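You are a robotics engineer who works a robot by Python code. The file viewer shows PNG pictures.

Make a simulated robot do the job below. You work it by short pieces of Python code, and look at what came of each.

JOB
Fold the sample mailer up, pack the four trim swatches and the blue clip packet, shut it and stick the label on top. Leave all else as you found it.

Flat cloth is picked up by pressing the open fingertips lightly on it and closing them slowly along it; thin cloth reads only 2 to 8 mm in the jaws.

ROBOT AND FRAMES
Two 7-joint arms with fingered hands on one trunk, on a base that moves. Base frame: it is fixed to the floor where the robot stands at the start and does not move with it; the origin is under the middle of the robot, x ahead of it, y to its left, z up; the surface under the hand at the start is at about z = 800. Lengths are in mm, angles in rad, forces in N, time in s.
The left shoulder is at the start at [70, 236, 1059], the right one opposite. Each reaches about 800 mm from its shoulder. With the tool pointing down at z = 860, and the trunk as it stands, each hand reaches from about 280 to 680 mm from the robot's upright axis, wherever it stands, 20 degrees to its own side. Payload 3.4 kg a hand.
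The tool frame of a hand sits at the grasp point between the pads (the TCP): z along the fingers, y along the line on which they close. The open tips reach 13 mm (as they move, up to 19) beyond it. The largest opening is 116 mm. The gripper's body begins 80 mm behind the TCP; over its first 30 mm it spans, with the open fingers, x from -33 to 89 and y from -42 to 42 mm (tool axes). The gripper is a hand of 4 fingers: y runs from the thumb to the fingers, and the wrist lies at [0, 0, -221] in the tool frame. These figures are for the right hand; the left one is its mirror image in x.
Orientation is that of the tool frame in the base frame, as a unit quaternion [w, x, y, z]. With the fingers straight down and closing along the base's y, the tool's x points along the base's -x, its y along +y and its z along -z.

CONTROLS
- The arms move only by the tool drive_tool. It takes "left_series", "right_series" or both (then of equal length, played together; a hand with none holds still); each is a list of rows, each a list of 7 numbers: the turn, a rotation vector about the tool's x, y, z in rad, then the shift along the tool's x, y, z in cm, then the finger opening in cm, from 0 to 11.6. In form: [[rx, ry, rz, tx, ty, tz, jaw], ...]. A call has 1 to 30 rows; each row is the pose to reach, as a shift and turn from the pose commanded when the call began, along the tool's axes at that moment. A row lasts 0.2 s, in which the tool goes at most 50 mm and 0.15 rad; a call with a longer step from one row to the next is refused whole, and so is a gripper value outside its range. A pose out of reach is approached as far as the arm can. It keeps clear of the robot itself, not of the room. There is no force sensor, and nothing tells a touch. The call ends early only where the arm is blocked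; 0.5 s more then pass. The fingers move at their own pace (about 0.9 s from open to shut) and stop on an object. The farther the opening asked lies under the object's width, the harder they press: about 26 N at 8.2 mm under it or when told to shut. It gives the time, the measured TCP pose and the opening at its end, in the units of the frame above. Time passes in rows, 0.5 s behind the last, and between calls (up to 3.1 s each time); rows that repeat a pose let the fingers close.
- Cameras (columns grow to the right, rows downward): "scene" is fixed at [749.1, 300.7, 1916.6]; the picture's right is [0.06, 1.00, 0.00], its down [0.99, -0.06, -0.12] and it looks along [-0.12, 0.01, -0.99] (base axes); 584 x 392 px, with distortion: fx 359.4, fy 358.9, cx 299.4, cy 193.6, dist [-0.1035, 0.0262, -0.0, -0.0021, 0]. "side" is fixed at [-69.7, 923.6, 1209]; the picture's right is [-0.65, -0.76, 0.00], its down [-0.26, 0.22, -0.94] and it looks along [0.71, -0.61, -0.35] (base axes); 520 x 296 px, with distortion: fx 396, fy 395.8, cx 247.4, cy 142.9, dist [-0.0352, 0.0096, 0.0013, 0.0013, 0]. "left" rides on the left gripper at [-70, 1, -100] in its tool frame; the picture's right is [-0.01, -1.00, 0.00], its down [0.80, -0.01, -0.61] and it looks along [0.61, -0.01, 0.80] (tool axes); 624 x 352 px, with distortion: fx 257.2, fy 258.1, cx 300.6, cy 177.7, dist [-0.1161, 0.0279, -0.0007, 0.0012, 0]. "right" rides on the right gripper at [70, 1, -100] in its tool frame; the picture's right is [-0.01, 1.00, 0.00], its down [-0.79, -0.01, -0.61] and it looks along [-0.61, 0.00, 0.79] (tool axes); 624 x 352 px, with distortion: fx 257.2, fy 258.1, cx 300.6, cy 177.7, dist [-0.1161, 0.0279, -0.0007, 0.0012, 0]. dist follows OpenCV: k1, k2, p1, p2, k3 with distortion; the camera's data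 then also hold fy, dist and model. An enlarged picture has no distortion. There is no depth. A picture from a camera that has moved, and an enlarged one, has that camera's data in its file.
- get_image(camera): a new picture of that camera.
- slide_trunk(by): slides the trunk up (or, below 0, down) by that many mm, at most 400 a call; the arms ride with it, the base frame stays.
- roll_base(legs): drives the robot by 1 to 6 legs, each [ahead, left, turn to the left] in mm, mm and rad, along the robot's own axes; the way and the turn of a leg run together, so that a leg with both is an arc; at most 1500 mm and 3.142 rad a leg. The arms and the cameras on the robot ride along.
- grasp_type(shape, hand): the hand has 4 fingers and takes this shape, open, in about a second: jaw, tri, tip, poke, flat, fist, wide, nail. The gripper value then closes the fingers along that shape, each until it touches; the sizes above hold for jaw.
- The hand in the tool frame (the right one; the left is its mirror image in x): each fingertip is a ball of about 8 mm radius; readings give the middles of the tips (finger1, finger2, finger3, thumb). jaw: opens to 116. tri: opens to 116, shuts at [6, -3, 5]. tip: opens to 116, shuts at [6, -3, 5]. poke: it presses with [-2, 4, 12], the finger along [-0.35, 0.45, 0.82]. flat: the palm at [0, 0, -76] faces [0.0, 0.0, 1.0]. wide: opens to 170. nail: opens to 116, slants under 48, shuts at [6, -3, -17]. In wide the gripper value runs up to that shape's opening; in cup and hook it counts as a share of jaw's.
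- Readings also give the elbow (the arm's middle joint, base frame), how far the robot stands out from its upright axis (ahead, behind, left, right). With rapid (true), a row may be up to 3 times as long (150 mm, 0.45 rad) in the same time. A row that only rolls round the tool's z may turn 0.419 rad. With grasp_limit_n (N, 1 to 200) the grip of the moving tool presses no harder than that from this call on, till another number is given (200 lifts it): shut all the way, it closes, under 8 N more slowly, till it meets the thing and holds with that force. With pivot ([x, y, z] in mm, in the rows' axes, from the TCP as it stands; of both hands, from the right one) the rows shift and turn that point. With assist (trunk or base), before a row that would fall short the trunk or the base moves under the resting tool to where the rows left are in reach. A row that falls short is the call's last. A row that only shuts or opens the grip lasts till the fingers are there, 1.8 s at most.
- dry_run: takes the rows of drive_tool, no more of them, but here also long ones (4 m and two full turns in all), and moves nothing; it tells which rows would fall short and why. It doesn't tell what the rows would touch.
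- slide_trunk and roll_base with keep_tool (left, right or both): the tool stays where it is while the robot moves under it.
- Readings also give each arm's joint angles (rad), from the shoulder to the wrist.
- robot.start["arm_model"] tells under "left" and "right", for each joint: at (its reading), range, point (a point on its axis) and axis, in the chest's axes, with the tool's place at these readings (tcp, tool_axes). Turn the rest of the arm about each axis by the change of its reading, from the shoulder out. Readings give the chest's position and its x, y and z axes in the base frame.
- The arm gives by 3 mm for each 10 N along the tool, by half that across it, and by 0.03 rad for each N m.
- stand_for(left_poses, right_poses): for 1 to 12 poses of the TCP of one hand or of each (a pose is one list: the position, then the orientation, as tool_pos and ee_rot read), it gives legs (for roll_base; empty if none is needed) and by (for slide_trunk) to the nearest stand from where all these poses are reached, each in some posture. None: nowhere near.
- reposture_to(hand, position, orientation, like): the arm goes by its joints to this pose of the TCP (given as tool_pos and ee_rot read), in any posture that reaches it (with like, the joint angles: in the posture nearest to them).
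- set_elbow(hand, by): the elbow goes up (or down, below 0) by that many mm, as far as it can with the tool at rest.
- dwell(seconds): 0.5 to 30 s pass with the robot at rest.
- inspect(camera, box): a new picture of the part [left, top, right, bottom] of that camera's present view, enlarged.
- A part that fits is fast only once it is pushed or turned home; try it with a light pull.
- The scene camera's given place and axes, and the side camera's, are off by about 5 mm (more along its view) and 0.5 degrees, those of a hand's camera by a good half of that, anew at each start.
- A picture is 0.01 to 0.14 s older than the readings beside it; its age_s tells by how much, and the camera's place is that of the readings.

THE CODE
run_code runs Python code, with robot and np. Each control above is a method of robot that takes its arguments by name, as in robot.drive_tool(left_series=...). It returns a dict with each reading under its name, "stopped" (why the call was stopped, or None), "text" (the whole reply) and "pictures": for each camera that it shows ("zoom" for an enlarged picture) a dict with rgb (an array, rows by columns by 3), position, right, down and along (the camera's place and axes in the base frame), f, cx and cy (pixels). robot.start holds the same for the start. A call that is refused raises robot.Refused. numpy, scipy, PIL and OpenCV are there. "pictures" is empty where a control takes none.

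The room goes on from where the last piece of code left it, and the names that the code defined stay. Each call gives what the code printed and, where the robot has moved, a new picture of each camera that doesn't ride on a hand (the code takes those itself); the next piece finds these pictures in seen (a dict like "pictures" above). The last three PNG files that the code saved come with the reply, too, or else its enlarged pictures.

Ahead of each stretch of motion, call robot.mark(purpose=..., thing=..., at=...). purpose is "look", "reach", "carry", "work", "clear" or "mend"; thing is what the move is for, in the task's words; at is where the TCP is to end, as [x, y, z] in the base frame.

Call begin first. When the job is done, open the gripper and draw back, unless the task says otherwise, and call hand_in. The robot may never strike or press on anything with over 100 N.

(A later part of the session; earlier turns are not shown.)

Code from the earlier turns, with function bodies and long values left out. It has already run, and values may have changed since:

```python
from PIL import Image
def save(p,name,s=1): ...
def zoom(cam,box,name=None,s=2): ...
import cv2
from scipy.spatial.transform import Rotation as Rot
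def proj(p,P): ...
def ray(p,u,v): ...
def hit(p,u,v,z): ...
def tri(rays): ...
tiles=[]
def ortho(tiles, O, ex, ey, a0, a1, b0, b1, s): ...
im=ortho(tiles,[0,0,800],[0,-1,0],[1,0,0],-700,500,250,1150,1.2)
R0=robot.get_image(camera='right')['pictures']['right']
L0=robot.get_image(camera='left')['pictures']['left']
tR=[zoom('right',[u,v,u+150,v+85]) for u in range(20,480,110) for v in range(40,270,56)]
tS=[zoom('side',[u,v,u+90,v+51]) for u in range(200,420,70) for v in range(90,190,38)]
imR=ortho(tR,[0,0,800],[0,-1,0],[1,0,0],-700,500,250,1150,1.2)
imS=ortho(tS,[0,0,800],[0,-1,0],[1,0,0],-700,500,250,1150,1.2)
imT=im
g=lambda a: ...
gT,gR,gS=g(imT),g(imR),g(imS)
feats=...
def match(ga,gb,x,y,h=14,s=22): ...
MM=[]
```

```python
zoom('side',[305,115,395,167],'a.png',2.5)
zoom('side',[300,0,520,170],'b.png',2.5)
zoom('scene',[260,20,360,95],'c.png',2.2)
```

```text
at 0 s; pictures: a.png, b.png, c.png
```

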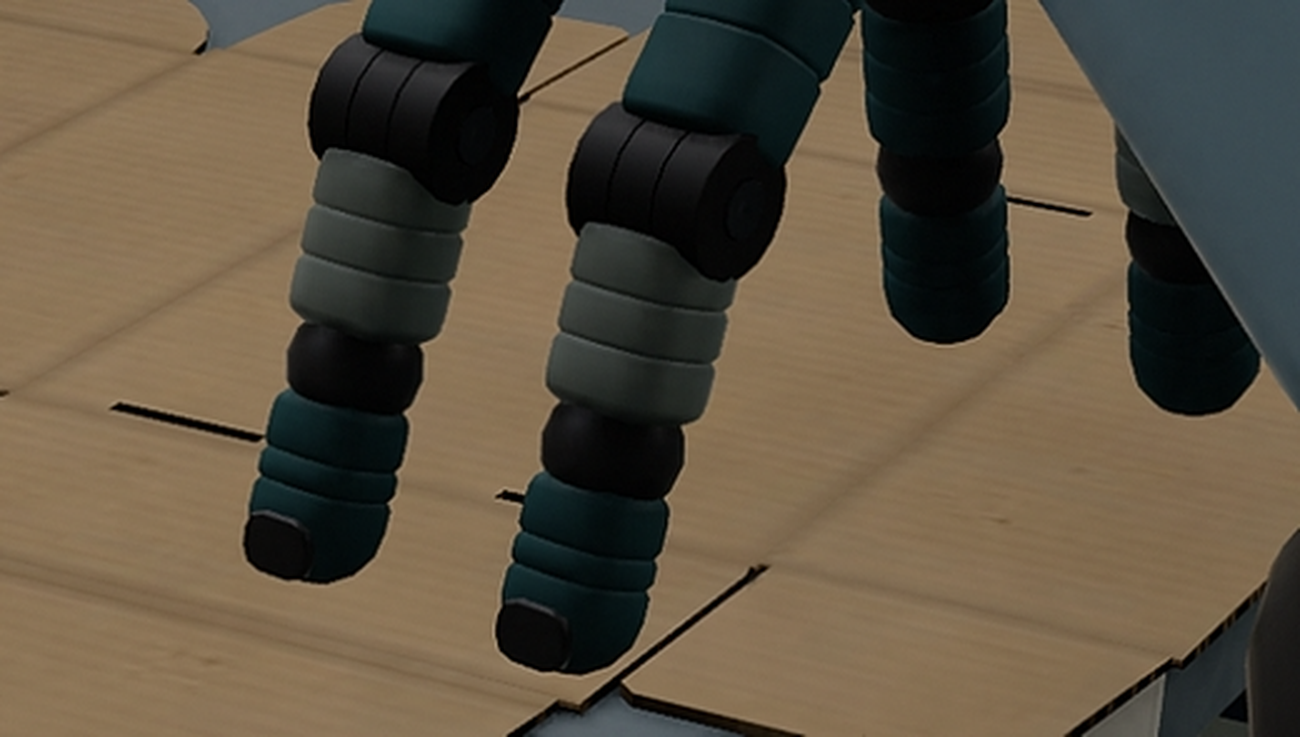

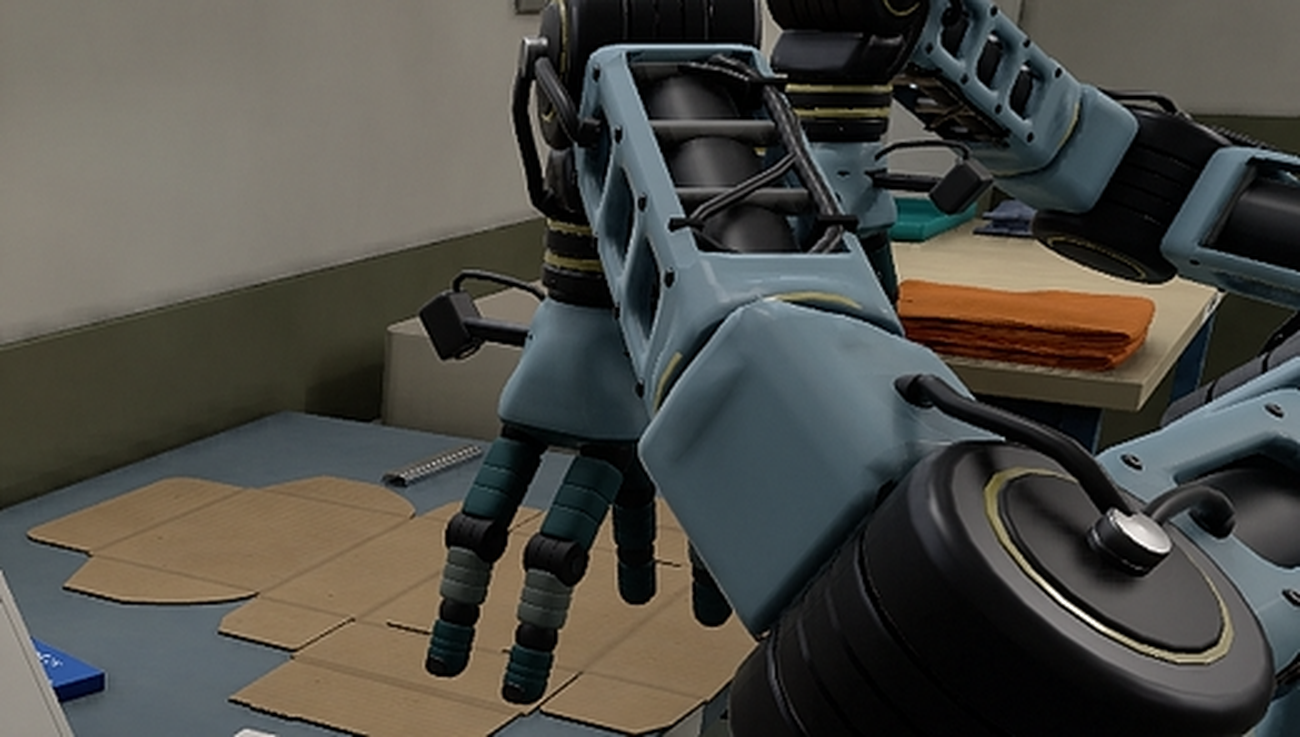

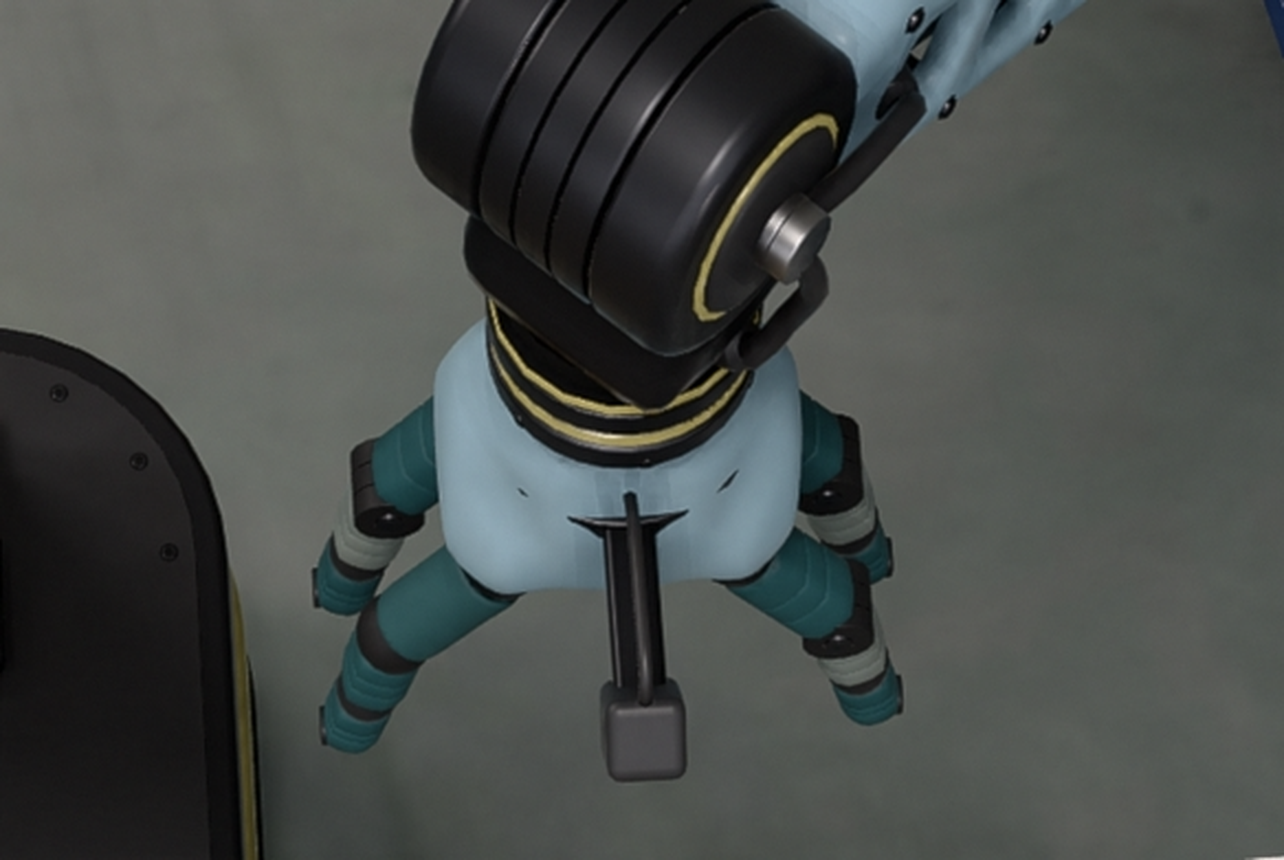

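```python
zoom('scene',[110,60,210,135],'a.png',2.2)
zoom('scene',[0,0,584,392],'b.png',2.2)
zoom('right',[380,90,500,190],'c.png',2)
```

```text
at 0 s; pictures: a.png, b.png, c.png
```

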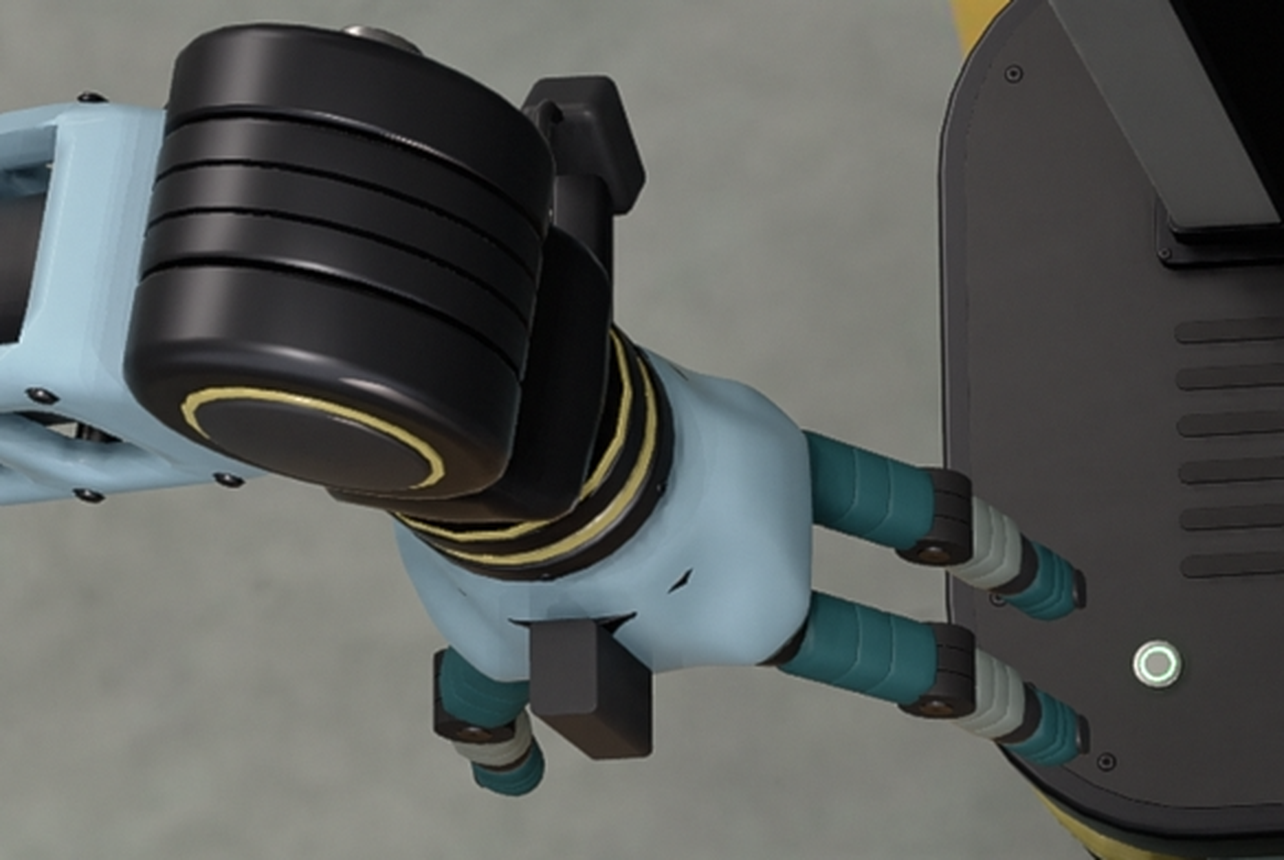

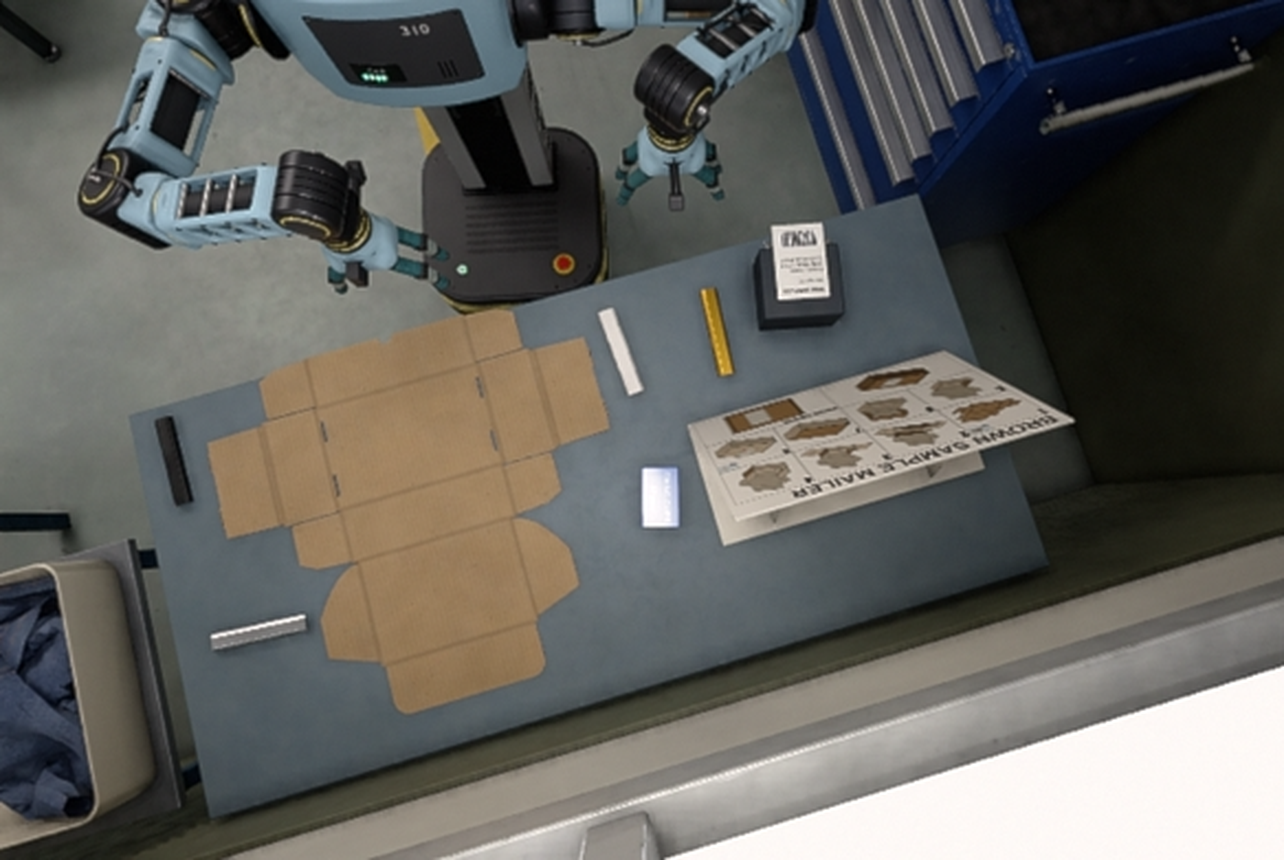

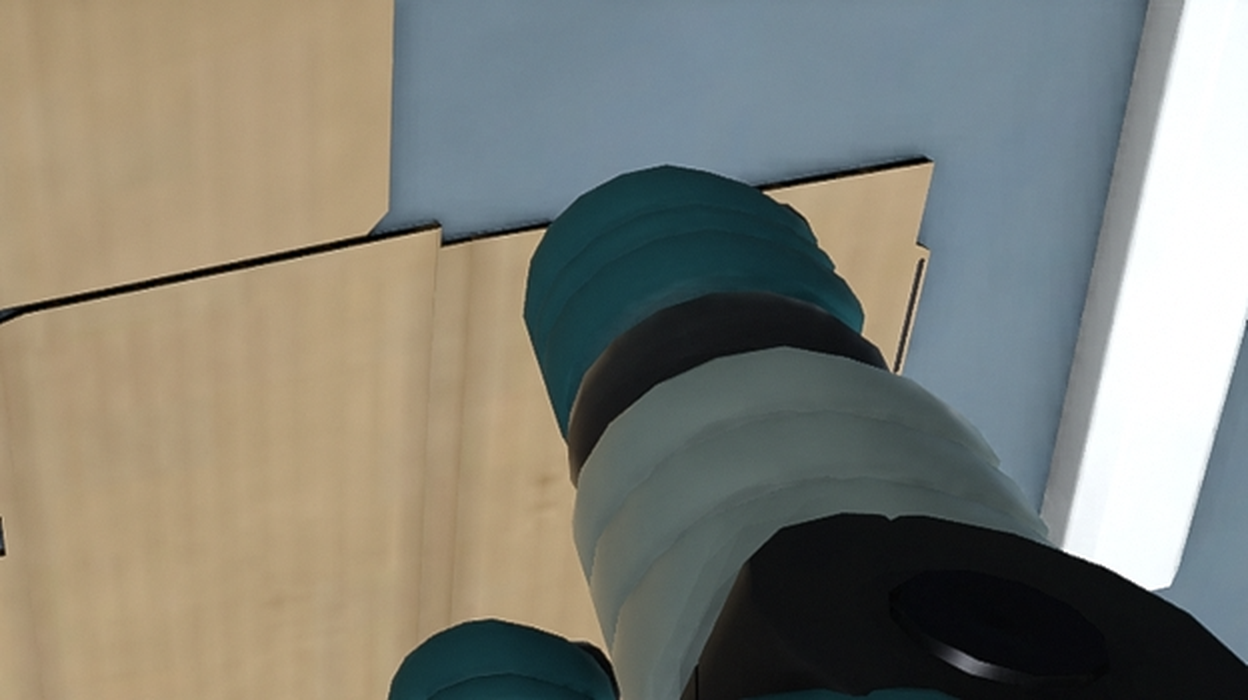

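```python
from scipy.optimize import least_squares
def px2w(x,y): return np.array([1150-y/1.2,700-x/1.2,800.])
SC=robot.start['pictures']['scene'];SD=robot.start['pictures']['side']
def cam_corr(p,e):
    # e: 3 shift (camera axes), 3 rot (camera axes, rad)
    M=np.array([p['right'],p['down'],p['along']]).T
    U,_,Vt=np.linalg.svd(M);M=U@Vt
    M2=M@Rot.from_rotvec(e[3:]).as_matrix()
    q=dict(p);q['position']=np.array(p['position'])+M@e[:3];q['right'],q['down'],q['along']=M2.T
    return q
def pin(p): 
    q=dict(p);q['dist']=None;return q
obs=[]
for i,((x,y),(a,b)) in enumerate(zip(feats,MM)):
    ok=False
    if a[2]>0.91: obs.append((i,'right',proj(pin(R0),px2w(x+a[0],y+a[1]))));ok=True
    if b[2]>0.9 and i!=0: obs.append((i,'side',proj(pin(SD),px2w(x+b[0],y+b[1]))));ok=True
    obs.append((i,'scene',proj(pin(SC),px2w(x,y))))
base={'scene':pin(SC),'side':pin(SD),'right':pin(R0)}
sig={'scene':[4,4,7,.006,.006,.006],'side':[4,4,7,.006,.006,.006],'right':[2,2,3.5,.0035,.0035,.0035]}
def res(x):
    E={'scene':x[0:6],'side':x[6:12],'right':x[12:18]};z=x[18];P=x[19:].reshape(-1,2)
    C={k:cam_corr(base[k],E[k]) for k in E}
    r=[(proj(C[c],[*P[i],z])-uv)/0.12 for i,c,uv in obs]
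    return np.concatenate(r+[E[k]/sig[k] for k in E])
x0=np.r_[np.zeros(18),803,np.array([px2w(*f)[:2] for f in feats]).ravel()]
s=least_squares(res,x0,x_scale='jac');cov=np.linalg.inv(s.jac.T@s.jac)
print(np.round(s.x[:19],4),np.sqrt(np.diag(cov))[:21].round(4),np.sqrt(np.mean(s.fun**2)))
ERR={'scene':s.x[0:6],'side':s.x[6:12],'right':s.x[12:18],'left':np.zeros(6)};ZB=s.x[18]
Pf=s.x[19:].reshape(-1,2);print(Pf[:4])
C0=Pf[:4].mean(0);ux=(Pf[2]+Pf[3]-Pf[0]-Pf[1]);ux/=np.linalg.norm(ux);print(C0,ux,np.degrees(np.arctan2(ux[0],-ux[1])))
tc=[cam_corr(t,ERR['scene']) for t in tiles]
ex=np.r_[ux,0];ey=np.cross([0,0,1],ex)
imB=ortho(tc,[*C0,ZB],ex,ey,-400,400,-200,450,2)
I=imB.copy()
for a in range(-400,400,50):
    cv2.line(I,((a+400)*2,0),((a+400)*2,12),(255,255,0));cv2.putText(I,str(a),((a+400)*2,28),0,.5,(255,255,0))
for b in range(-200,450,50):
    cv2.line(I,(0,(450-b)*2),(12,(450-b)*2),(255,255,0));cv2.putText(I,str(b),(14,(450-b)*2),0,.5,(255,255,0))
Image.fromarray(I).save('a.png')
```

```text
[-2.637100e+00 -1.381200e+00  1.434600e+00  8.000000e-04  3.100000e-03
 -1.700000e-03  8.761000e-01  1.807600e+00 -5.681600e+00  4.100000e-03
  2.700000e-03  1.600000e-03  4.278000e-01  9.887000e-01  1.001000e+00
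  1.400000e-03 -1.100000e-03 -3.000000e-04  8.064587e+02] [3.0805e+00 3.0270e+00 4.7927e+00 2.7000e-03 2.8000e-03 2.4000e-03
 2.8464e+00 2.5540e+00 4.6475e+00 9.0000e-04 2.3000e-03 1.6000e-03
 1.8814e+00 1.7871e+00 2.6911e+00 9.0000e-04 1.7000e-03 1.9000e-03
 2.8456e+00 2.5628e+00 1.9592e+00] 0.41042810073991953
[[ 618.51505258   62.05599142]
 [ 532.8332836    41.8889848 ]
 [ 673.54585425 -180.44571225]
 [ 588.86904345 -199.83651748]]
[603.44080847 -69.08431338] [ 0.22356324 -0.97468943] 12.918405894760262
at 0 s; pictures: a.png
```

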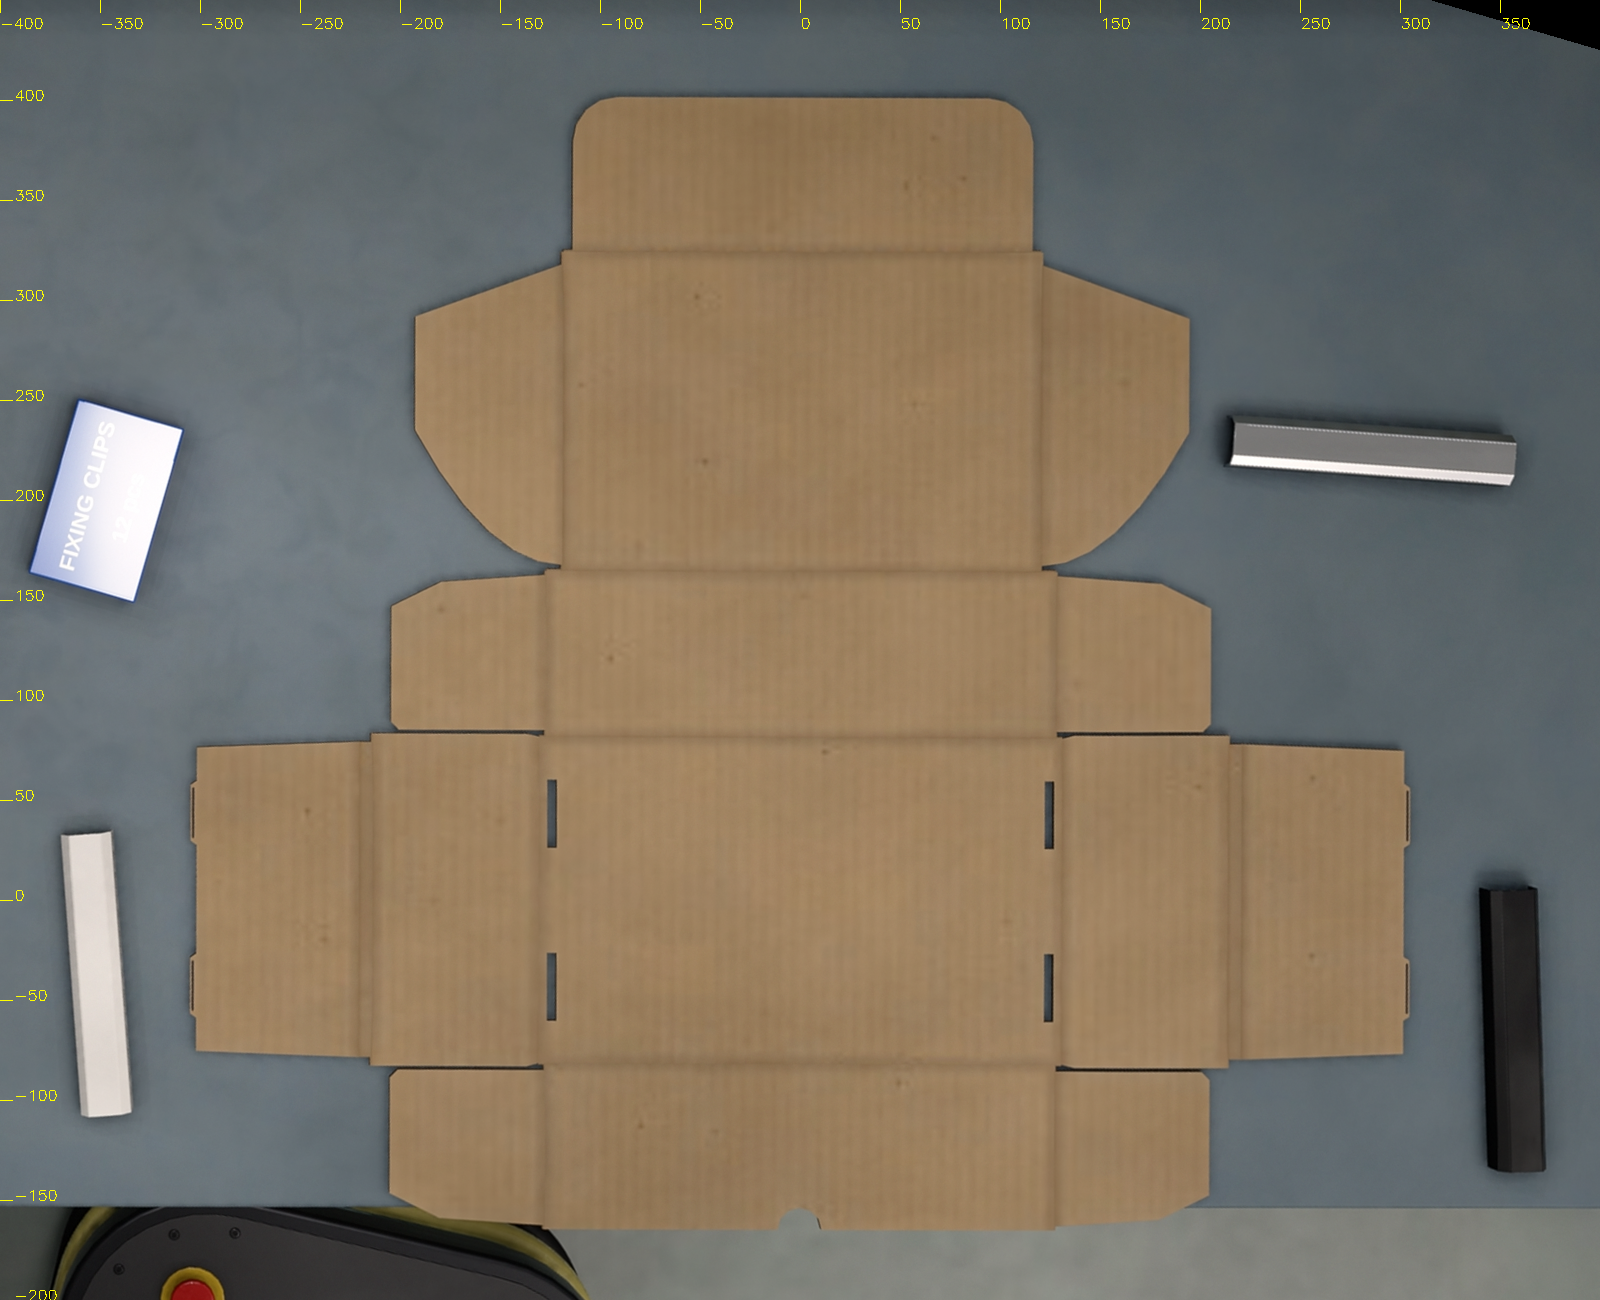

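```python
lib=r'''
import numpy as np, cv2
from scipy.spatial.transform import Rotation as Rot, Slerp
AM=robot.start['arm_model']
def nrm(v): v=np.asarray(v,float); return v/np.linalg.norm(v)
def T_(R,p): T=np.eye(4);T[:3,:3]=R;T[:3,3]=p;return T
def inv(T): R=T[:3,:3].T;return T_(R,-R@T[:3,3])
def ap(T,P): return np.asarray(P,float)@T[:3,:3].T+T[:3,3]
def q2R(q): return Rot.from_quat([q[1],q[2],q[3],q[0]]).as_matrix()
def R2q(R): q=Rot.from_matrix(R).as_quat();return [float(q[3]),float(q[0]),float(q[1]),float(q[2])]
def rv(v): return cv2.Rodrigues(np.asarray(v,float))[0]
def rotab(p,ax,ang): R=rv(nrm(ax)*ang);p=np.asarray(p,float);return T_(R,p-R@p)
def orth(M): U,_,V=np.linalg.svd(M);return U@V
def fk(h,q):
    m=AM[h];T=np.eye(4);P=[];A=[]
    for i in range(7):
        P.append(ap(T,m['point'][i]));A.append(T[:3,:3]@nrm(m['axis'][i]))
        T=T@rotab(m['point'][i],m['axis'][i],q[i]-m['at'][i])
    return T@T_(orth(np.array(m['tool_axes']).T),m['tcp']),np.array(P),np.array(A)
def ik(h,Tt,q0,it=60,pull=0.02):
    q=np.array(q0,float);lo,hi=np.array(AM[h]['range']).T;mid=(lo+hi)/2
    for k in range(it):
        T,P,A=fk(h,q)
        e=np.r_[(Tt[:3,3]-T[:3,3])/300,Rot.from_matrix(Tt[:3,:3]@T[:3,:3].T).as_rotvec()]
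        if np.linalg.norm(e)<1e-4 and k>8: break
        J=np.r_[np.cross(A,T[:3,3]-P).T/300,A.T]
        w=np.ones(7)
        for _ in range(3):
            Jw=J*w;dq=w*(Jw.T@np.linalg.solve(Jw@Jw.T+1e-4*np.eye(6),e))
            bad=((q+dq>hi)|(q+dq<lo))&(w>0)
            if not bad.any(): break
            w[bad]=0
        if k<it-10:
            N=np.eye(7)-np.linalg.pinv(J)@J; u=(q-mid)/(hi-lo)*2
            dq=dq-pull*N@(u**5)*5
        s=np.abs(dq).max()
        q=np.clip(q+dq*min(1,0.3/max(s,1e-9)),lo,hi)
    T,P,A=fk(h,q)
    return q,np.linalg.norm(Tt[:3,3]-T[:3,3]),np.linalg.norm(Rot.from_matrix(Tt[:3,:3]@T[:3,:3].T).as_rotvec()),P
def ori(z,y):
    z=nrm(z);y=np.asarray(y,float);y=nrm(y-z*(y@z));return np.array([np.cross(y,z),y,z]).T
def at(R,p,loc=(0,0,0)): return T_(R,np.asarray(p,float)-R@np.asarray(loc,float))
D=np.radians
'''
exec(lib)
th=D(12.77)
ZT=801.5
W=T_(np.array([[np.sin(th),np.cos(th),0],[-np.cos(th),np.sin(th),0],[0,0,1]]),[603.4,-69.1,ZT])  # table frame: X right, Y back, origin under blank centre
Wi=inv(W)
ST=robot.start
def meas(h,r=None):
    r=r or ST; return Wi@T_(q2R(r[h+'_ee_rot']),r[h+'_tool_pos'])
def chest(r=None):
    r=r or ST; return Wi@T_(orth(np.array(r['chest axes']).T),r['chest position'])
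print(meas('left').round(2));print(meas('right').round(2));print(chest().round(2))
# chest outline from the scene picture
for z in (950,1050,1150): print(z,hit(SC,365/2.2,105/2.2,z).round(),hit(SC,520/2.2,80/2.2,z).round())
def Cst(X,Y,zc): return T_(np.array([[0,-1,0],[1,0,0],[0,0,1.]]),[X,Y,zc-ZT])
def test(h,T,C,q0):
    q,ep,er,P=ik(h,inv(C)@T,q0); return q,ep,er,ap(C,P[3])
qL=np.array(ST['left_joint angles']);qR=np.array(ST['right_joint angles'])
def dirv(yaw,pitch): return np.array([np.sin(D(yaw))*np.cos(D(pitch)),np.cos(D(yaw))*np.cos(D(pitch)),-np.sin(D(pitch))])
for Y,zc in ((-420,1150),(-420,1220),(-480,1150),(-480,1220)):
    C=Cst(0,Y,zc);print(Y,zc)
    for nm,h,T,q0 in [
      ('L under y-up','left',at(ori(dirv(45,25),[0,0,1]),[-60,-163,-10],[0,-38,5]),qL),
      ('L under y-dn','left',at(ori(dirv(45,25),[0,0,-1]),[-60,-163,-10],[0,38,5]),qL),
      ('L pinch +Y','left',at(ori([.3,0,-1],[0,1,0]),[-50,-82,45]),qL),
      ('L pinch -Y','left',at(ori([.3,0,-1],[0,-1,0]),[-50,-82,45]),qL),
      ('R hold','right',at(ori([-.4,0,-1],[-1,0,0]),[70,-20,15]),qR),
      ('R back','right',at(ori([-1,0,-.5],[-1,0,0]),[110,140,20]),qR),
      ('R back2','right',at(ori([-1,-.3,-.8],[-1,0,0]),[110,70,70]),qR),
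      ]:
        q,ep,er,el=test(h,T,C,q0);print('  ',nm,q.round(2),round(ep,1),round(er,3),el.round())
```

```text
[[-2.2000e-01 -9.8000e-01  0.0000e+00 -4.7784e+02]
 [-9.8000e-01  2.2000e-01 -0.0000e+00 -2.0956e+02]
 [ 0.0000e+00 -0.0000e+00 -1.0000e+00  1.6610e+02]
 [ 0.0000e+00  0.0000e+00  0.0000e+00  1.0000e+00]]
[[  -0.22   -0.98    0.    -87.6 ]
 [  -0.98    0.22   -0.   -178.86]
 [   0.     -0.     -1.    200.8 ]
 [   0.      0.      0.      1.  ]]
[[ 2.2000e-01 -9.8000e-01 -0.0000e+00 -2.0149e+02]
 [ 9.8000e-01  2.2000e-01  0.0000e+00 -5.7099e+02]
 [-0.0000e+00 -0.0000e+00  1.0000e+00  2.5680e+02]
 [ 0.0000e+00  0.0000e+00  0.0000e+00  1.0000e+00]]
950 [171. -57. 950.] [152. 152. 950.]
1050 [ 231.  -20. 1050.] [ 214.  168. 1050.]
1150 [ 291.   17. 1150.] [ 276.  183. 1150.]
-420 1150
   L under y-up [-1.    2.13  0.48  2.33  0.58 -0.11  1.41] 149.1 0.532 [-459. -207.  413.]
   L under y-dn [-1.11  0.08 -0.19  2.5   0.93 -0.63  1.88] 0.0 0.0 [-250. -585.  203.]
   L pinch +Y [-0.74  2.2   0.49  2.5   1.66 -0.6   1.26] 90.2 0.128 [-448. -218.  459.]
   L pinch -Y [-0.62  1.26  0.88  2.33  1.69 -1.82  2.32] 319.0 1.415 [-502. -374.  287.]
   R hold [ 1.14  0.82 -1.51  1.98 -1.77  1.11  2.69] 0.0 0.0 [ 418. -163.  264.]
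   R back [ 0.86  0.51 -0.91  0.87 -1.06  1.28  1.48] 0.0 0.0 [ 350. -151.  198.]
   R back2 [ 0.94  0.69 -1.03  1.29 -1.14  1.41  2.11] 0.0 0.0 [ 393. -161.  227.]
-420 1220
   L under y-up [-0.92  2.06  0.35  2.33  0.78 -0.11  1.39] 191.1 0.72 [-472. -227.  482.]
   L under y-dn [-0.89  0.47 -0.37  2.23  0.93 -0.21  2.13] 0.0 0.0 [-351. -528.  242.]
   L pinch +Y [-0.64  1.75  0.06  2.33  1.74 -0.63  0.59] 161.2 0.256 [-503. -299.  444.]
   L pinch -Y [-0.6   1.29  0.87  2.33  1.69 -1.83  2.32] 354.3 1.437 [-504. -368.  363.]
   R hold [ 1.03  0.76 -1.57  1.84 -1.86  0.98  2.63] 0.0 0.0 [ 406. -165.  307.]
   R back [ 0.97  0.19 -0.94  0.16 -1.03  1.41  1.09] 0.8 0.0 [ 266. -117.  279.]
   R back2 [ 0.87  0.61 -1.07  1.11 -1.16  1.36  1.95] 0.0 0.0 [ 373. -160.  276.]
-480 1150
   L under y-up [-0.99  2.18  0.47  2.33  0.2  -0.17  1.58] 107.8 0.369 [-451. -259.  420.]
   L under y-dn [-0.77  0.35 -0.27  2.42  0.66 -0.56  2.46] 0.0 0.0 [-322. -572.  143.]
   L pinch +Y [-0.56  1.97  0.3   2.5   1.67 -0.66  1.04] 138.2 0.214 [-484. -329.  430.]
   L pinch -Y [-0.59  1.29  0.85  2.33  1.68 -1.81  2.32] 329.1 1.437 [-503. -428.  292.]
   R hold [ 1.04  0.69 -1.3   1.72 -1.76  1.24  2.51] 0.0 0.0 [ 389. -211.  239.]
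   R back [ 1.05  0.26 -0.87  0.36 -1.12  1.39  1.32] 15.7 0.039 [ 287. -168.  231.]
   R back2 [ 1.09  0.45 -1.03  0.81 -1.17  1.54  1.95] 0.0 0.0 [ 333. -177.  243.]
-480 1220
   L under y-up [-0.82  1.98  0.28  2.33  0.79 -0.1   1.33] 183.6 0.67 [-483. -309.  478.]
   L under y-dn [-0.71  0.37 -0.32  2.16  0.89 -0.39  2.21] 0.0 0.0 [-325. -559.  204.]
   L pinch +Y [-0.64  1.87  0.16  2.33  1.77 -0.6   0.68] 174.2 0.242 [-495. -340.  470.]
   L pinch -Y [-0.58  1.31  0.84  2.33  1.68 -1.82  2.32] 363.9 1.454 [-505. -424.  367.]
   R hold [ 0.94  0.63 -1.36  1.58 -1.82  1.11  2.43] 0.0 0.0 [ 376. -217.  284.]
   R back [ 0.8   0.38 -0.78  0.72 -1.23  1.21  1.4 ] 47.1 0.113 [ 321. -210.  252.]
   R back2 [ 1.07  0.28 -1.06  0.44 -1.2   1.53  1.7 ] 0.0 0.0 [ 288. -168.  303.]
at 0 s; pictures: none, as the robot has not moved
```

```python
np.set_printoptions(suppress=True,linewidth=170)
for q in (qR,np.zeros(7),np.array([1,.7,-1.3,1.7,-1.7,1.2,2.5])):
    a=fk('left',q);b=fk('right',q);print(a[0][:3].round(2),b[0][:3].round(2),a[1][3].round(),b[1][3].round(),sep='\n');print()
for i in range(7):
    print(i,fk('left',np.zeros(7))[2][i].round(2),fk('right',np.zeros(7))[2][i].round(2),fk('left',np.zeros(7))[1][i].round(),fk('right',np.zeros(7))[1][i].round())
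```

```text
[[  1.     0.     0.   406.45]
 [  0.    -1.     0.    23.63]
 [  0.    -0.    -1.   -55.9 ]]
[[ -1.     0.     0.   406.32]
 [  0.     1.     0.   -26.22]
 [ -0.     0.    -1.   -55.76]]
[335. 289.  34.]
[ 335. -292.   34.]

[[  -0.      1.      0.     69.47]
 [   1.      0.      0.    235.7 ]
 [   0.      0.     -1.   -797.95]]
[[  -0.      1.      0.     69.52]
 [   1.      0.      0.   -236.34]
 [   0.      0.     -1.   -798.49]]
[  97.  235. -273.]
[  97. -237. -273.]

[[   1.      0.05   -0.05  448.69]
 [   0.03   -0.91   -0.42   66.15]
 [  -0.07    0.42   -0.91 -345.26]]
[[  -1.      0.05   -0.05  448.72]
 [   0.03    0.91    0.42  -67.89]
 [   0.07    0.42   -0.91 -345.18]]
[ 263.  390. -115.]
[ 263. -392. -116.]

0 [ 0. -1. -0.] [ 0. -1. -0.] [ 68. 168.   0.] [  68. -170.    0.]
1 [ 1. -0.  0.] [-1.  0. -0.] [ 68. 235.   0.] [  68. -237.   -0.]
2 [-0. -0.  1.] [ 0.  0. -1.] [ 68. 235. -82.] [  68. -237.  -82.]
3 [-0. -1. -0.] [ 0. -1. -0.] [  97.  235. -273.] [  97. -237. -273.]
4 [-0. -0.  1.] [ 0.  0. -1.] [  68.  235. -370.] [  69. -237. -371.]
5 [-0. -1. -0.] [ 0. -1. -0.] [  69.  235. -577.] [  69. -237. -577.]
6 [-0. -0.  1.] [ 0.  0. -1.] [  69.  235. -632.] [  69. -237. -632.]
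at 0 s; pictures: none, as the robot has not moved
```

```python
lib2=r'''
def mix(A,B,t):
    r=Rot.from_matrix(A[:3,:3].T@B[:3,:3]).as_rotvec()
    return T_(A[:3,:3]@rv(r*t),A[:3,3]*(1-t)+B[:3,3]*t)
def dist(A,B): return np.linalg.norm(A[:3,3]-B[:3,3]),np.linalg.norm(Rot.from_matrix(A[:3,:3].T@B[:3,:3]).as_rotvec())
def path(keys,v=40,w=0.13,n=None,rnd=0):
    """keys: [(T,jaw_mm[,v])...], first is the start. Returns rows [(T,jaw)] at even pace; rnd rounds the corners (rows)"""
    c=[0]
    for a,b in zip(keys[:-1],keys[1:]):
        d,r=dist(a[0],b[0]);vv=b[2] if len(b)>2 else v
        c.append(c[-1]+max(d/vv,r/w,abs(a[1]-b[1])/30,1e-3))
    c=np.array(c);N=n or int(np.ceil(c[-1]-1e-6))
    def f(s):
        s=min(max(s,0),c[-1]);i=min(np.searchsorted(c,s,side='right')-1,len(keys)-2);t=(s-c[i])/(c[i+1]-c[i])
        return mix(keys[i][0],keys[i+1][0],t),keys[i][1]*(1-t)+keys[i+1][1]*t
    out=[]
    for k in range(1,N+1):
        s=c[-1]*k/N;T,j=f(s)
        if rnd and k<N:
            h=min(rnd,s,c[-1]-s);T=T.copy();T[:3,3]=np.mean([f(s+u)[0][:3,3] for u in np.linspace(-h,h,7)],0)
        out.append((T,j))
    return out
def rows_of(h,seq,T0=None):
    Ti=inv(CMD[h] if T0 is None else T0);out=[]
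    for T,j in seq:
        r=Ti@T;out.append([float(x) for x in (*Rot.from_matrix(r[:3,:3]).as_rotvec(),*(r[:3,3]/10),max(0,j)/10)])
    return out
def sync(*hs):
    for h in hs: CMD[h]=meas(h)
def rep(hs=('left','right')):
    for h in hs:
        M=meas(h);d,a=dist(M,CMD[h])
        print(h,'at',M[:3,3].round(1),'off',(M[:3,3]-CMD[h][:3,3]).round(1),round(a,3),'gap',ST[h+'_finger_gap'],'q',np.round(ST[h+'_joint angles'],2),'tips',np.round(ST[h+'_fingertips']).astype(int).tolist())
def mark(purpose,thing,T):
    p=T[:3,3] if np.ndim(T)==2 else T
    robot.mark(purpose=purpose,thing=thing,at=[round(float(x),1) for x in ap(W,p)])
def pad(L,R):
    if L and R:
        n=max(len(L),len(R));L=L+[L[-1]]*(n-len(L));R=R+[R[-1]]*(n-len(R))
    return L,R
def go(L=None,R=None,purpose=None,thing=None,main=None,quiet=False,**kw):
    global ST
    L,R=pad(L,R);n=len(L or R)
    if purpose: mark(purpose,thing,((R if main=='right' else L) if main else (L or R))[-1][0])
    k=int(np.ceil(n/30));cuts=[round(n*i/k) for i in range(k+1)]
    for a,b in zip(cuts[:-1],cuts[1:]):
        arg={}
        if L: arg['left_series']=rows_of('left',L[a:b])
        if R: arg['right_series']=rows_of('right',R[a:b])
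        ST=robot.drive_tool(**arg,**kw)
        for h,S in (('left',L),('right',R)):
            if S: CMD[h]=S[b-1][0].copy();JAW[h]=S[b-1][1]
        if ST['stopped'] or 'short' in ST['text']:
            print('STOPPED',ST['stopped'],ST['text']);rep();return False
    if not quiet: print('t',ST['time_s'],'rows',n);rep()
    return True
def dry(L=None,R=None):
    L,R=pad(L,R);n=len(L or R);idx=np.unique(np.round(np.linspace(0,n-1,min(n,30))).astype(int));arg={}
    if L: arg['left_series']=rows_of('left',[L[i] for i in idx])
    if R: arg['right_series']=rows_of('right',[R[i] for i in idx])
    r=robot.dry_run(**arg);print(r['text']);return r
def cur(h): return (CMD[h],JAW[h])
def track(h,seq,C=None,q0=None,every=3):
    C=chest() if C is None else C;q=np.array(ST[h+'_joint angles'] if q0 is None else q0)
    for i,(T,j) in enumerate(seq):
        q,ep,er,el=test(h,T,C,q)
        if i%every==0 or i==len(seq)-1 or ep>1: print(' ',i,q.round(2),round(ep,1),round(er,3),'elbow',el.round(),'wrist',ap(T,[0,0,-221]).round())
    return q
def sh(T,d): T=T.copy();T[:3,3]+=np.asarray(d,float);return T
'''
exec(lib2)
CMD={h:meas(h) for h in('left','right')};JAW={'left':116,'right':116}
def front_pose(th,r=68,jaw=50,X=-55):
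    # outer (lower) pair of the left hand pushes the front wall; th in deg
    f=np.clip(th/90,0,1)
    Ra=ori(dirv(35,25),[0,0,1]);Rb=ori([.25,0,-1],[0,1,0])
    R=mix(T_(Ra,[0,0,0]),T_(Rb,[0,0,0]),f)[:3,:3]
    t=D(th);e=np.array([0,-np.cos(t),np.sin(t)]);n=np.array([0,np.sin(t),np.cos(t)])
    p=np.array([X,-81.5,1.5])+r*e-9.5*n
    tips=np.array([[19,-(jaw/2+8),5],[-19,-(jaw/2+8),5]]);k=np.argmax(tips@R.T@n)
    T=at(R,p,tips[k]);T[0,3]=X
    return T
for Y,zc in ((-440,1150),(-440,1200)):
    C=Cst(0,Y,zc);print(Y,zc)
    track('left',[(front_pose(t),50) for t in range(0,121,15)],C,[0.2,.7,-.6,2.2,1.5,-.8,.7],1)
    T=at(ori(dirv(-60,25),[0,0,1]),[155,260,25]);print(test('right',T,C,[0.9,.5,-.9,.9,-1,1.2,1.5]))
```

```text
-440 1150
  0 [-0.94  0.46 -0.43  2.47 -0.12 -0.32  0.03] 0.0 0.0 elbow [-346. -558.  180.] wrist [-170. -317.  117.]
  1 [-0.83  0.3  -0.47  2.47 -0.07 -0.61  0.  ] 31.1 0.038 elbow [-305. -551.  152.] wrist [-157. -296.  167.]
  2 [-0.53  0.21 -0.57  2.47 -0.1  -1.12  0.17] 49.5 0.011 elbow [-277. -487.  103.] wrist [-144. -263.  212.]
  3 [-0.17  0.18 -0.6   2.47  0.07 -1.64  0.38] 34.2 0.042 elbow [-269. -395.   77.] wrist [-133. -221.  248.]
  4 [-0.03  0.14 -0.53  2.49  0.2  -1.92  0.5 ] 0.0 0.0 elbow [-260. -357.   76.] wrist [-123. -171.  275.]
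  5 [ 0.67  0.64 -0.92  2.3   0.94 -1.69  1.19] 0.0 0.0 elbow [-380. -214.  177.] wrist [-115. -116.  290.]
  6 [ 0.86  0.61 -1.01  2.08  1.19 -1.68  1.24] 0.0 0.0 elbow [-372. -183.  205.] wrist [-109.  -58.  293.]
  7 [ 0.95  0.62 -1.08  2.01  1.24 -1.62  1.21] 0.0 0.0 elbow [-374. -172.  222.] wrist [-109.  -40.  294.]
  8 [ 1.02  0.62 -1.15  1.93  1.27 -1.56  1.18] 0.0 0.0 elbow [-373. -164.  234.] wrist [-109.  -23.  289.]
(array([ 1.05379364,  0.2735037 , -0.83708189,  0.29999503, -1.01645368,  1.00660697,  1.45737408]), np.float64(5.271647245971005), np.float64(0.011479756059486614), array([ 290.64249019, -128.56814493,  232.60187429]))
-440 1200
  0 [-0.87  0.45 -0.44  2.28 -0.18 -0.2   0.11] 0.0 0.0 elbow [-342. -548.  217.] wrist [-170. -317.  117.]
  1 [-0.8   0.45 -0.49  2.43 -0.15 -0.58  0.21] 0.0 0.0 elbow [-342. -535.  205.] wrist [-157. -296.  167.]
  2 [-0.58  0.39 -0.56  2.43 -0.08 -0.95  0.3 ] 21.0 0.009 elbow [-324. -494.  169.] wrist [-144. -263.  212.]
  3 [-0.4   0.3  -0.55  2.51  0.04 -1.39  0.35] 0.0 0.0 elbow [-301. -453.  145.] wrist [-133. -221.  248.]
  4 [-0.17  0.19 -0.52  2.41  0.16 -1.71  0.44] 0.0 0.0 elbow [-271. -393.  127.] wrist [-123. -171.  275.]
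  5 [ 0.33  0.49 -0.75  2.24  0.66 -1.73  0.95] 0.0 0.0 elbow [-347. -272.  169.] wrist [-115. -116.  290.]
  6 [ 0.63  0.55 -0.92  2.03  0.99 -1.69  1.11] 0.0 0.0 elbow [-358. -213.  212.] wrist [-109.  -58.  293.]
  7 [ 0.73  0.56 -0.98  1.96  1.05 -1.63  1.11] 0.0 0.0 elbow [-361. -198.  228.] wrist [-109.  -40.  294.]
  8 [ 0.8   0.57 -1.04  1.88  1.09 -1.57  1.09] 0.0 0.0 elbow [-361. -187.  240.] wrist [-109.  -23.  289.]
(array([ 0.84103835,  0.35308963, -0.70356008,  0.59999795, -1.17942876,  0.87431007,  1.55034805]), np.float64(28.40189119458073), np.float64(0.05912949157541007), array([ 314.38787615, -161.24770467,  239.74498298]))
at 0 s; pictures: none, as the robot has not moved
```

```python
def front_pose(th,r=68,jaw=50,X=-55):
    f=np.clip(th/90,0,1)
    Ra=ori(dirv(25,35),[0,0,1]);Rb=ori([.25,0,-1],[0,1,0])
    R=mix(T_(Ra,[0,0,0]),T_(Rb,[0,0,0]),f)[:3,:3]
    t=D(th);e=np.array([0,-np.cos(t),np.sin(t)]);n=np.array([0,np.sin(t),np.cos(t)])
    p=np.array([X,-81.5,1.5])+r*e-9.5*n
    tips=np.array([[19,-(jaw/2+8),5],[-19,-(jaw/2+8),5]]);k=np.argmax(tips@R.T@n)
    T=at(R,p,tips[k]);T[0,3]=X
    return T
for X,Y,zc in ((0,-520,1150),(0,-540,1130),(-30,-530,1130)):
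    C=Cst(X,Y,zc);print(X,Y,zc)
    track('left',[(front_pose(t),50) for t in range(0,121,20)],C,[0.0,.7,-.6,2.2,.5,-.8,.7],1)
    T=at(ori([-.3,0,-1],[-1,0,0]),[65,45,15]);print(test('right',T,C,[0.9,.5,-.9,.9,-1,1.2,2.5]))
for z in (150,250): print(ap(Wi,hit(SC,500/2.2,308/2.2,z)),hit(SC,500/2.2,308/2.2,z))
```

```text
0 -520 1150
  0 [-0.22  0.63 -0.78  2.39 -0.28 -0.96  0.68] 0.0 0.0 elbow [-380. -482.  118.] wrist [-132. -308.  149.]
  1 [-0.04  0.53 -0.73  2.43  0.02 -1.32  0.62] 0.0 0.0 elbow [-357. -440.  103.] wrist [-122. -273.  203.]
  2 [ 0.17  0.4  -0.66  2.35  0.28 -1.64  0.65] 0.0 0.0 elbow [-324. -386.   98.] wrist [-115. -223.  248.]
  3 [ 0.54  0.48 -0.77  2.16  0.69 -1.72  0.91] 0.0 0.0 elbow [-344. -305.  144.] wrist [-111. -161.  279.]
  4 [ 0.85  0.51 -0.92  1.89  1.05 -1.68  1.03] 0.0 0.0 elbow [-349. -254.  197.] wrist [-109.  -93.  293.]
  5 [ 0.98  0.47 -0.99  1.68  1.2  -1.66  1.  ] 0.0 0.0 elbow [-338. -233.  220.] wrist [-109.  -46.  294.]
  6 [ 1.05  0.46 -1.07  1.56  1.24 -1.6   0.95] 0.0 0.0 elbow [-333. -222.  235.] wrist [-109.  -23.  289.]
(array([ 1.23199557,  0.35808953, -1.3956269 ,  1.09077249, -1.64851796,  1.28505954,  2.2473541 ]), np.float64(0.0008033992358821181), np.float64(2.3038949686142336e-06), array([ 306.70141391, -199.46081914,  265.20602567]))
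0 -540 1130
  0 [-0.11  0.63 -0.77  2.4  -0.18 -1.03  0.66] 0.0 0.0 elbow [-380. -477.   95.] wrist [-132. -308.  149.]
  1 [ 0.07  0.51 -0.72  2.41  0.11 -1.39  0.62] 0.0 0.0 elbow [-353. -432.   84.] wrist [-122. -273.  203.]
  2 [ 0.29  0.39 -0.66  2.31  0.37 -1.68  0.68] 0.0 0.0 elbow [-324. -376.   87.] wrist [-115. -223.  248.]
  3 [ 0.69  0.51 -0.82  2.1   0.81 -1.7   0.95] 0.0 0.0 elbow [-350. -299.  150.] wrist [-111. -161.  279.]
  4 [ 0.94  0.5  -0.94  1.82  1.11 -1.68  1.01] 0.0 0.0 elbow [-345. -259.  195.] wrist [-109.  -93.  293.]
  5 [ 1.07  0.45 -1.02  1.59  1.25 -1.66  0.97] 0.0 0.0 elbow [-332. -240.  218.] wrist [-109.  -46.  294.]
  6 [ 1.14  0.43 -1.09  1.46  1.3  -1.6   0.91] 0.0 0.0 elbow [-325. -231.  233.] wrist [-109.  -23.  289.]
(array([ 1.28440035,  0.29579308, -1.38738507,  0.96238369, -1.61262312,  1.32249978,  2.18455316]), np.float64(0.0010035760485110094), np.float64(2.9362237753745494e-06), array([ 290.06307516, -211.74829945,  257.73989244]))
-30 -530 1130
  0 [-0.09  0.53 -0.86  2.37 -0.28 -1.09  0.65] 0.0 0.0 elbow [-384. -466.   81.] wrist [-132. -308.  149.]
  1 [ 0.06  0.39 -0.79  2.38 -0.01 -1.44  0.6 ] 0.0 0.0 elbow [-350. -426.   70.] wrist [-122. -273.  203.]
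  2 [ 0.25  0.25 -0.7   2.28  0.23 -1.74  0.64] 0.0 0.0 elbow [-314. -374.   73.] wrist [-115. -223.  248.]
  3 [ 0.73  0.44 -0.91  2.08  0.78 -1.71  1.03] 0.0 0.0 elbow [-362. -277.  151.] wrist [-111. -161.  279.]
  4 [ 0.97  0.43 -1.    1.81  1.1  -1.68  1.08] 0.0 0.0 elbow [-357. -240.  196.] wrist [-109.  -93.  293.]
  5 [ 1.09  0.39 -1.06  1.59  1.24 -1.65  1.04] 0.0 0.0 elbow [-345. -223.  219.] wrist [-109.  -46.  294.]
  6 [ 1.16  0.37 -1.13  1.46  1.29 -1.59  0.98] 0.0 0.0 elbow [-339. -215.  234.] wrist [-109.  -23.  289.]
(array([ 1.26079316,  0.41418116, -1.36903144,  1.0909967 , -1.61901008,  1.33198707,  2.19254754]), np.float64(0.0011634457930058113), np.float64(3.430089360956903e-06), array([ 291.64941759, -211.10766522,  254.5355461 ]))
[-116.15694959 -354.72517314 -651.5       ] [231.77378894 -34.22386698 150.        ]
[-128.17386971 -321.97519441 -551.5       ] [261.05750971 -15.26519683 250.        ]
at 0 s; pictures: none, as the robot has not moved
```

```python
def leg_to(X,Y,hd=0):
    C=chest();a=np.arctan2(C[1,0],C[0,0]);t=D(90+hd)-a
    d=np.array([X,Y])-C[:2,3];d=np.array([[np.cos(a),np.sin(a)],[-np.sin(a),np.cos(a)]])@d
    V=np.eye(2) if abs(t)<1e-4 else np.array([[np.sin(t),np.cos(t)-1],[1-np.cos(t),np.sin(t)]])/t
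    d=np.linalg.solve(V,d);return [float(d[0]),float(d[1]),float(t)]
mark('reach','sample mailer',[23,-110,293])
ST=robot.slide_trunk(by=90);print(ST['stopped'])
lg=leg_to(0,-520);print(lg)
ST=robot.roll_base(legs=[lg]);print(ST['text'])
sync('left','right');rep();print(chest().round(3))
def tiles_of(cam,box,w):
    H={'scene':392/584,'side':296/520}.get(cam,352/624);h=w*H
    nu=max(1,int(np.ceil((box[2]-box[0]-w)/(w*.85)))+1);nv=max(1,int(np.ceil((box[3]-box[1]-h)/(h*.85)))+1)
    return [zoom(cam,[int(u),int(v),int(u+w),int(v+h)]) for u in np.linspace(box[0],box[2]-w,nu) for v in np.linspace(box[1],box[3]-h,nv)]
R1=robot.get_image(camera='right')['pictures']['right'];save(R1,'a.png',2)
tR1=tiles_of('right',[20,10,600,330],150)
```

```text
None
[73.54902125495269, -195.7183872466813, 0.22287962547763462]
time_s: 3.6
left_tool_pos: [307.8, 210.6, 1057.1]
left_ee_rot: [-0.002, -0.107, 0.994, 0.0]
left_finger_gap: 115.8
left_shape: jaw
left_fingertips: [[-19.6, 66.2, 4.6], [19.1, 65.9, 4.7], [18.5, -67.1, 4.0], [-19.3, -65.6, 5.5]]
left_joint angles: [-0.752, 1.466, 1.299, 2.332, 1.909, -2.011, 2.316]
left_elbow: [58.4, 325.6, 1142.8]
right_tool_pos: [501.4, -126.8, 1090.6]
right_ee_rot: [-0.002, -0.107, 0.994, 0.0]
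right_finger_gap: 116.1
right_shape: jaw
right_fingertips: [[18.7, 65.4, 4.5], [-18.6, 65.9, 4.7], [-19.0, -66.2, 4.5], [18.9, -66.0, 4.6]]
right_joint angles: [1.66, 0.297, -1.15, 1.66, -1.435, 2.005, 2.983]
right_elbow: [484.2, -402.9, 1182.7]
trunk travel left (down, up): [-654.0, 286.0]
robot x, y, heading: [98.2, -194.0, 0.218]
stands out: [453.0, 263.0, 577.0, 358.0]
chest position: [97.8, -191.4, 1146.5]
chest axes: [[0.9764, 0.2158, -0.0026], [-0.2158, 0.9764, -0.0002], [0.0025, 0.0008, 1.0]]
left at [-338.1 -226.5  255.6] off [0. 0. 0.] 0.0 gap 115.8 q [-0.75  1.47  1.3   2.33  1.91 -2.01  2.32] tips [[-20, 66, 5], [19, 66, 5], [18, -67, 4], [-19, -66, 6]]
right at [  33.7 -112.2  289.1] off [0. 0. 0.] 0.0 gap 116.1 q [ 1.66  0.3  -1.15  1.66 -1.44  2.    2.98] tips [[19, 65, 4], [-19, 66, 5], [-19, -66, 4], [19, -66, 5]]
[[   0.005   -1.      -0.       7.518]
 [   1.       0.005    0.003 -520.127]
 [  -0.003   -0.       1.     345.   ]
 [   0.       0.       0.       1.   ]]
at 4 s; pictures: scene, side, a.png
```

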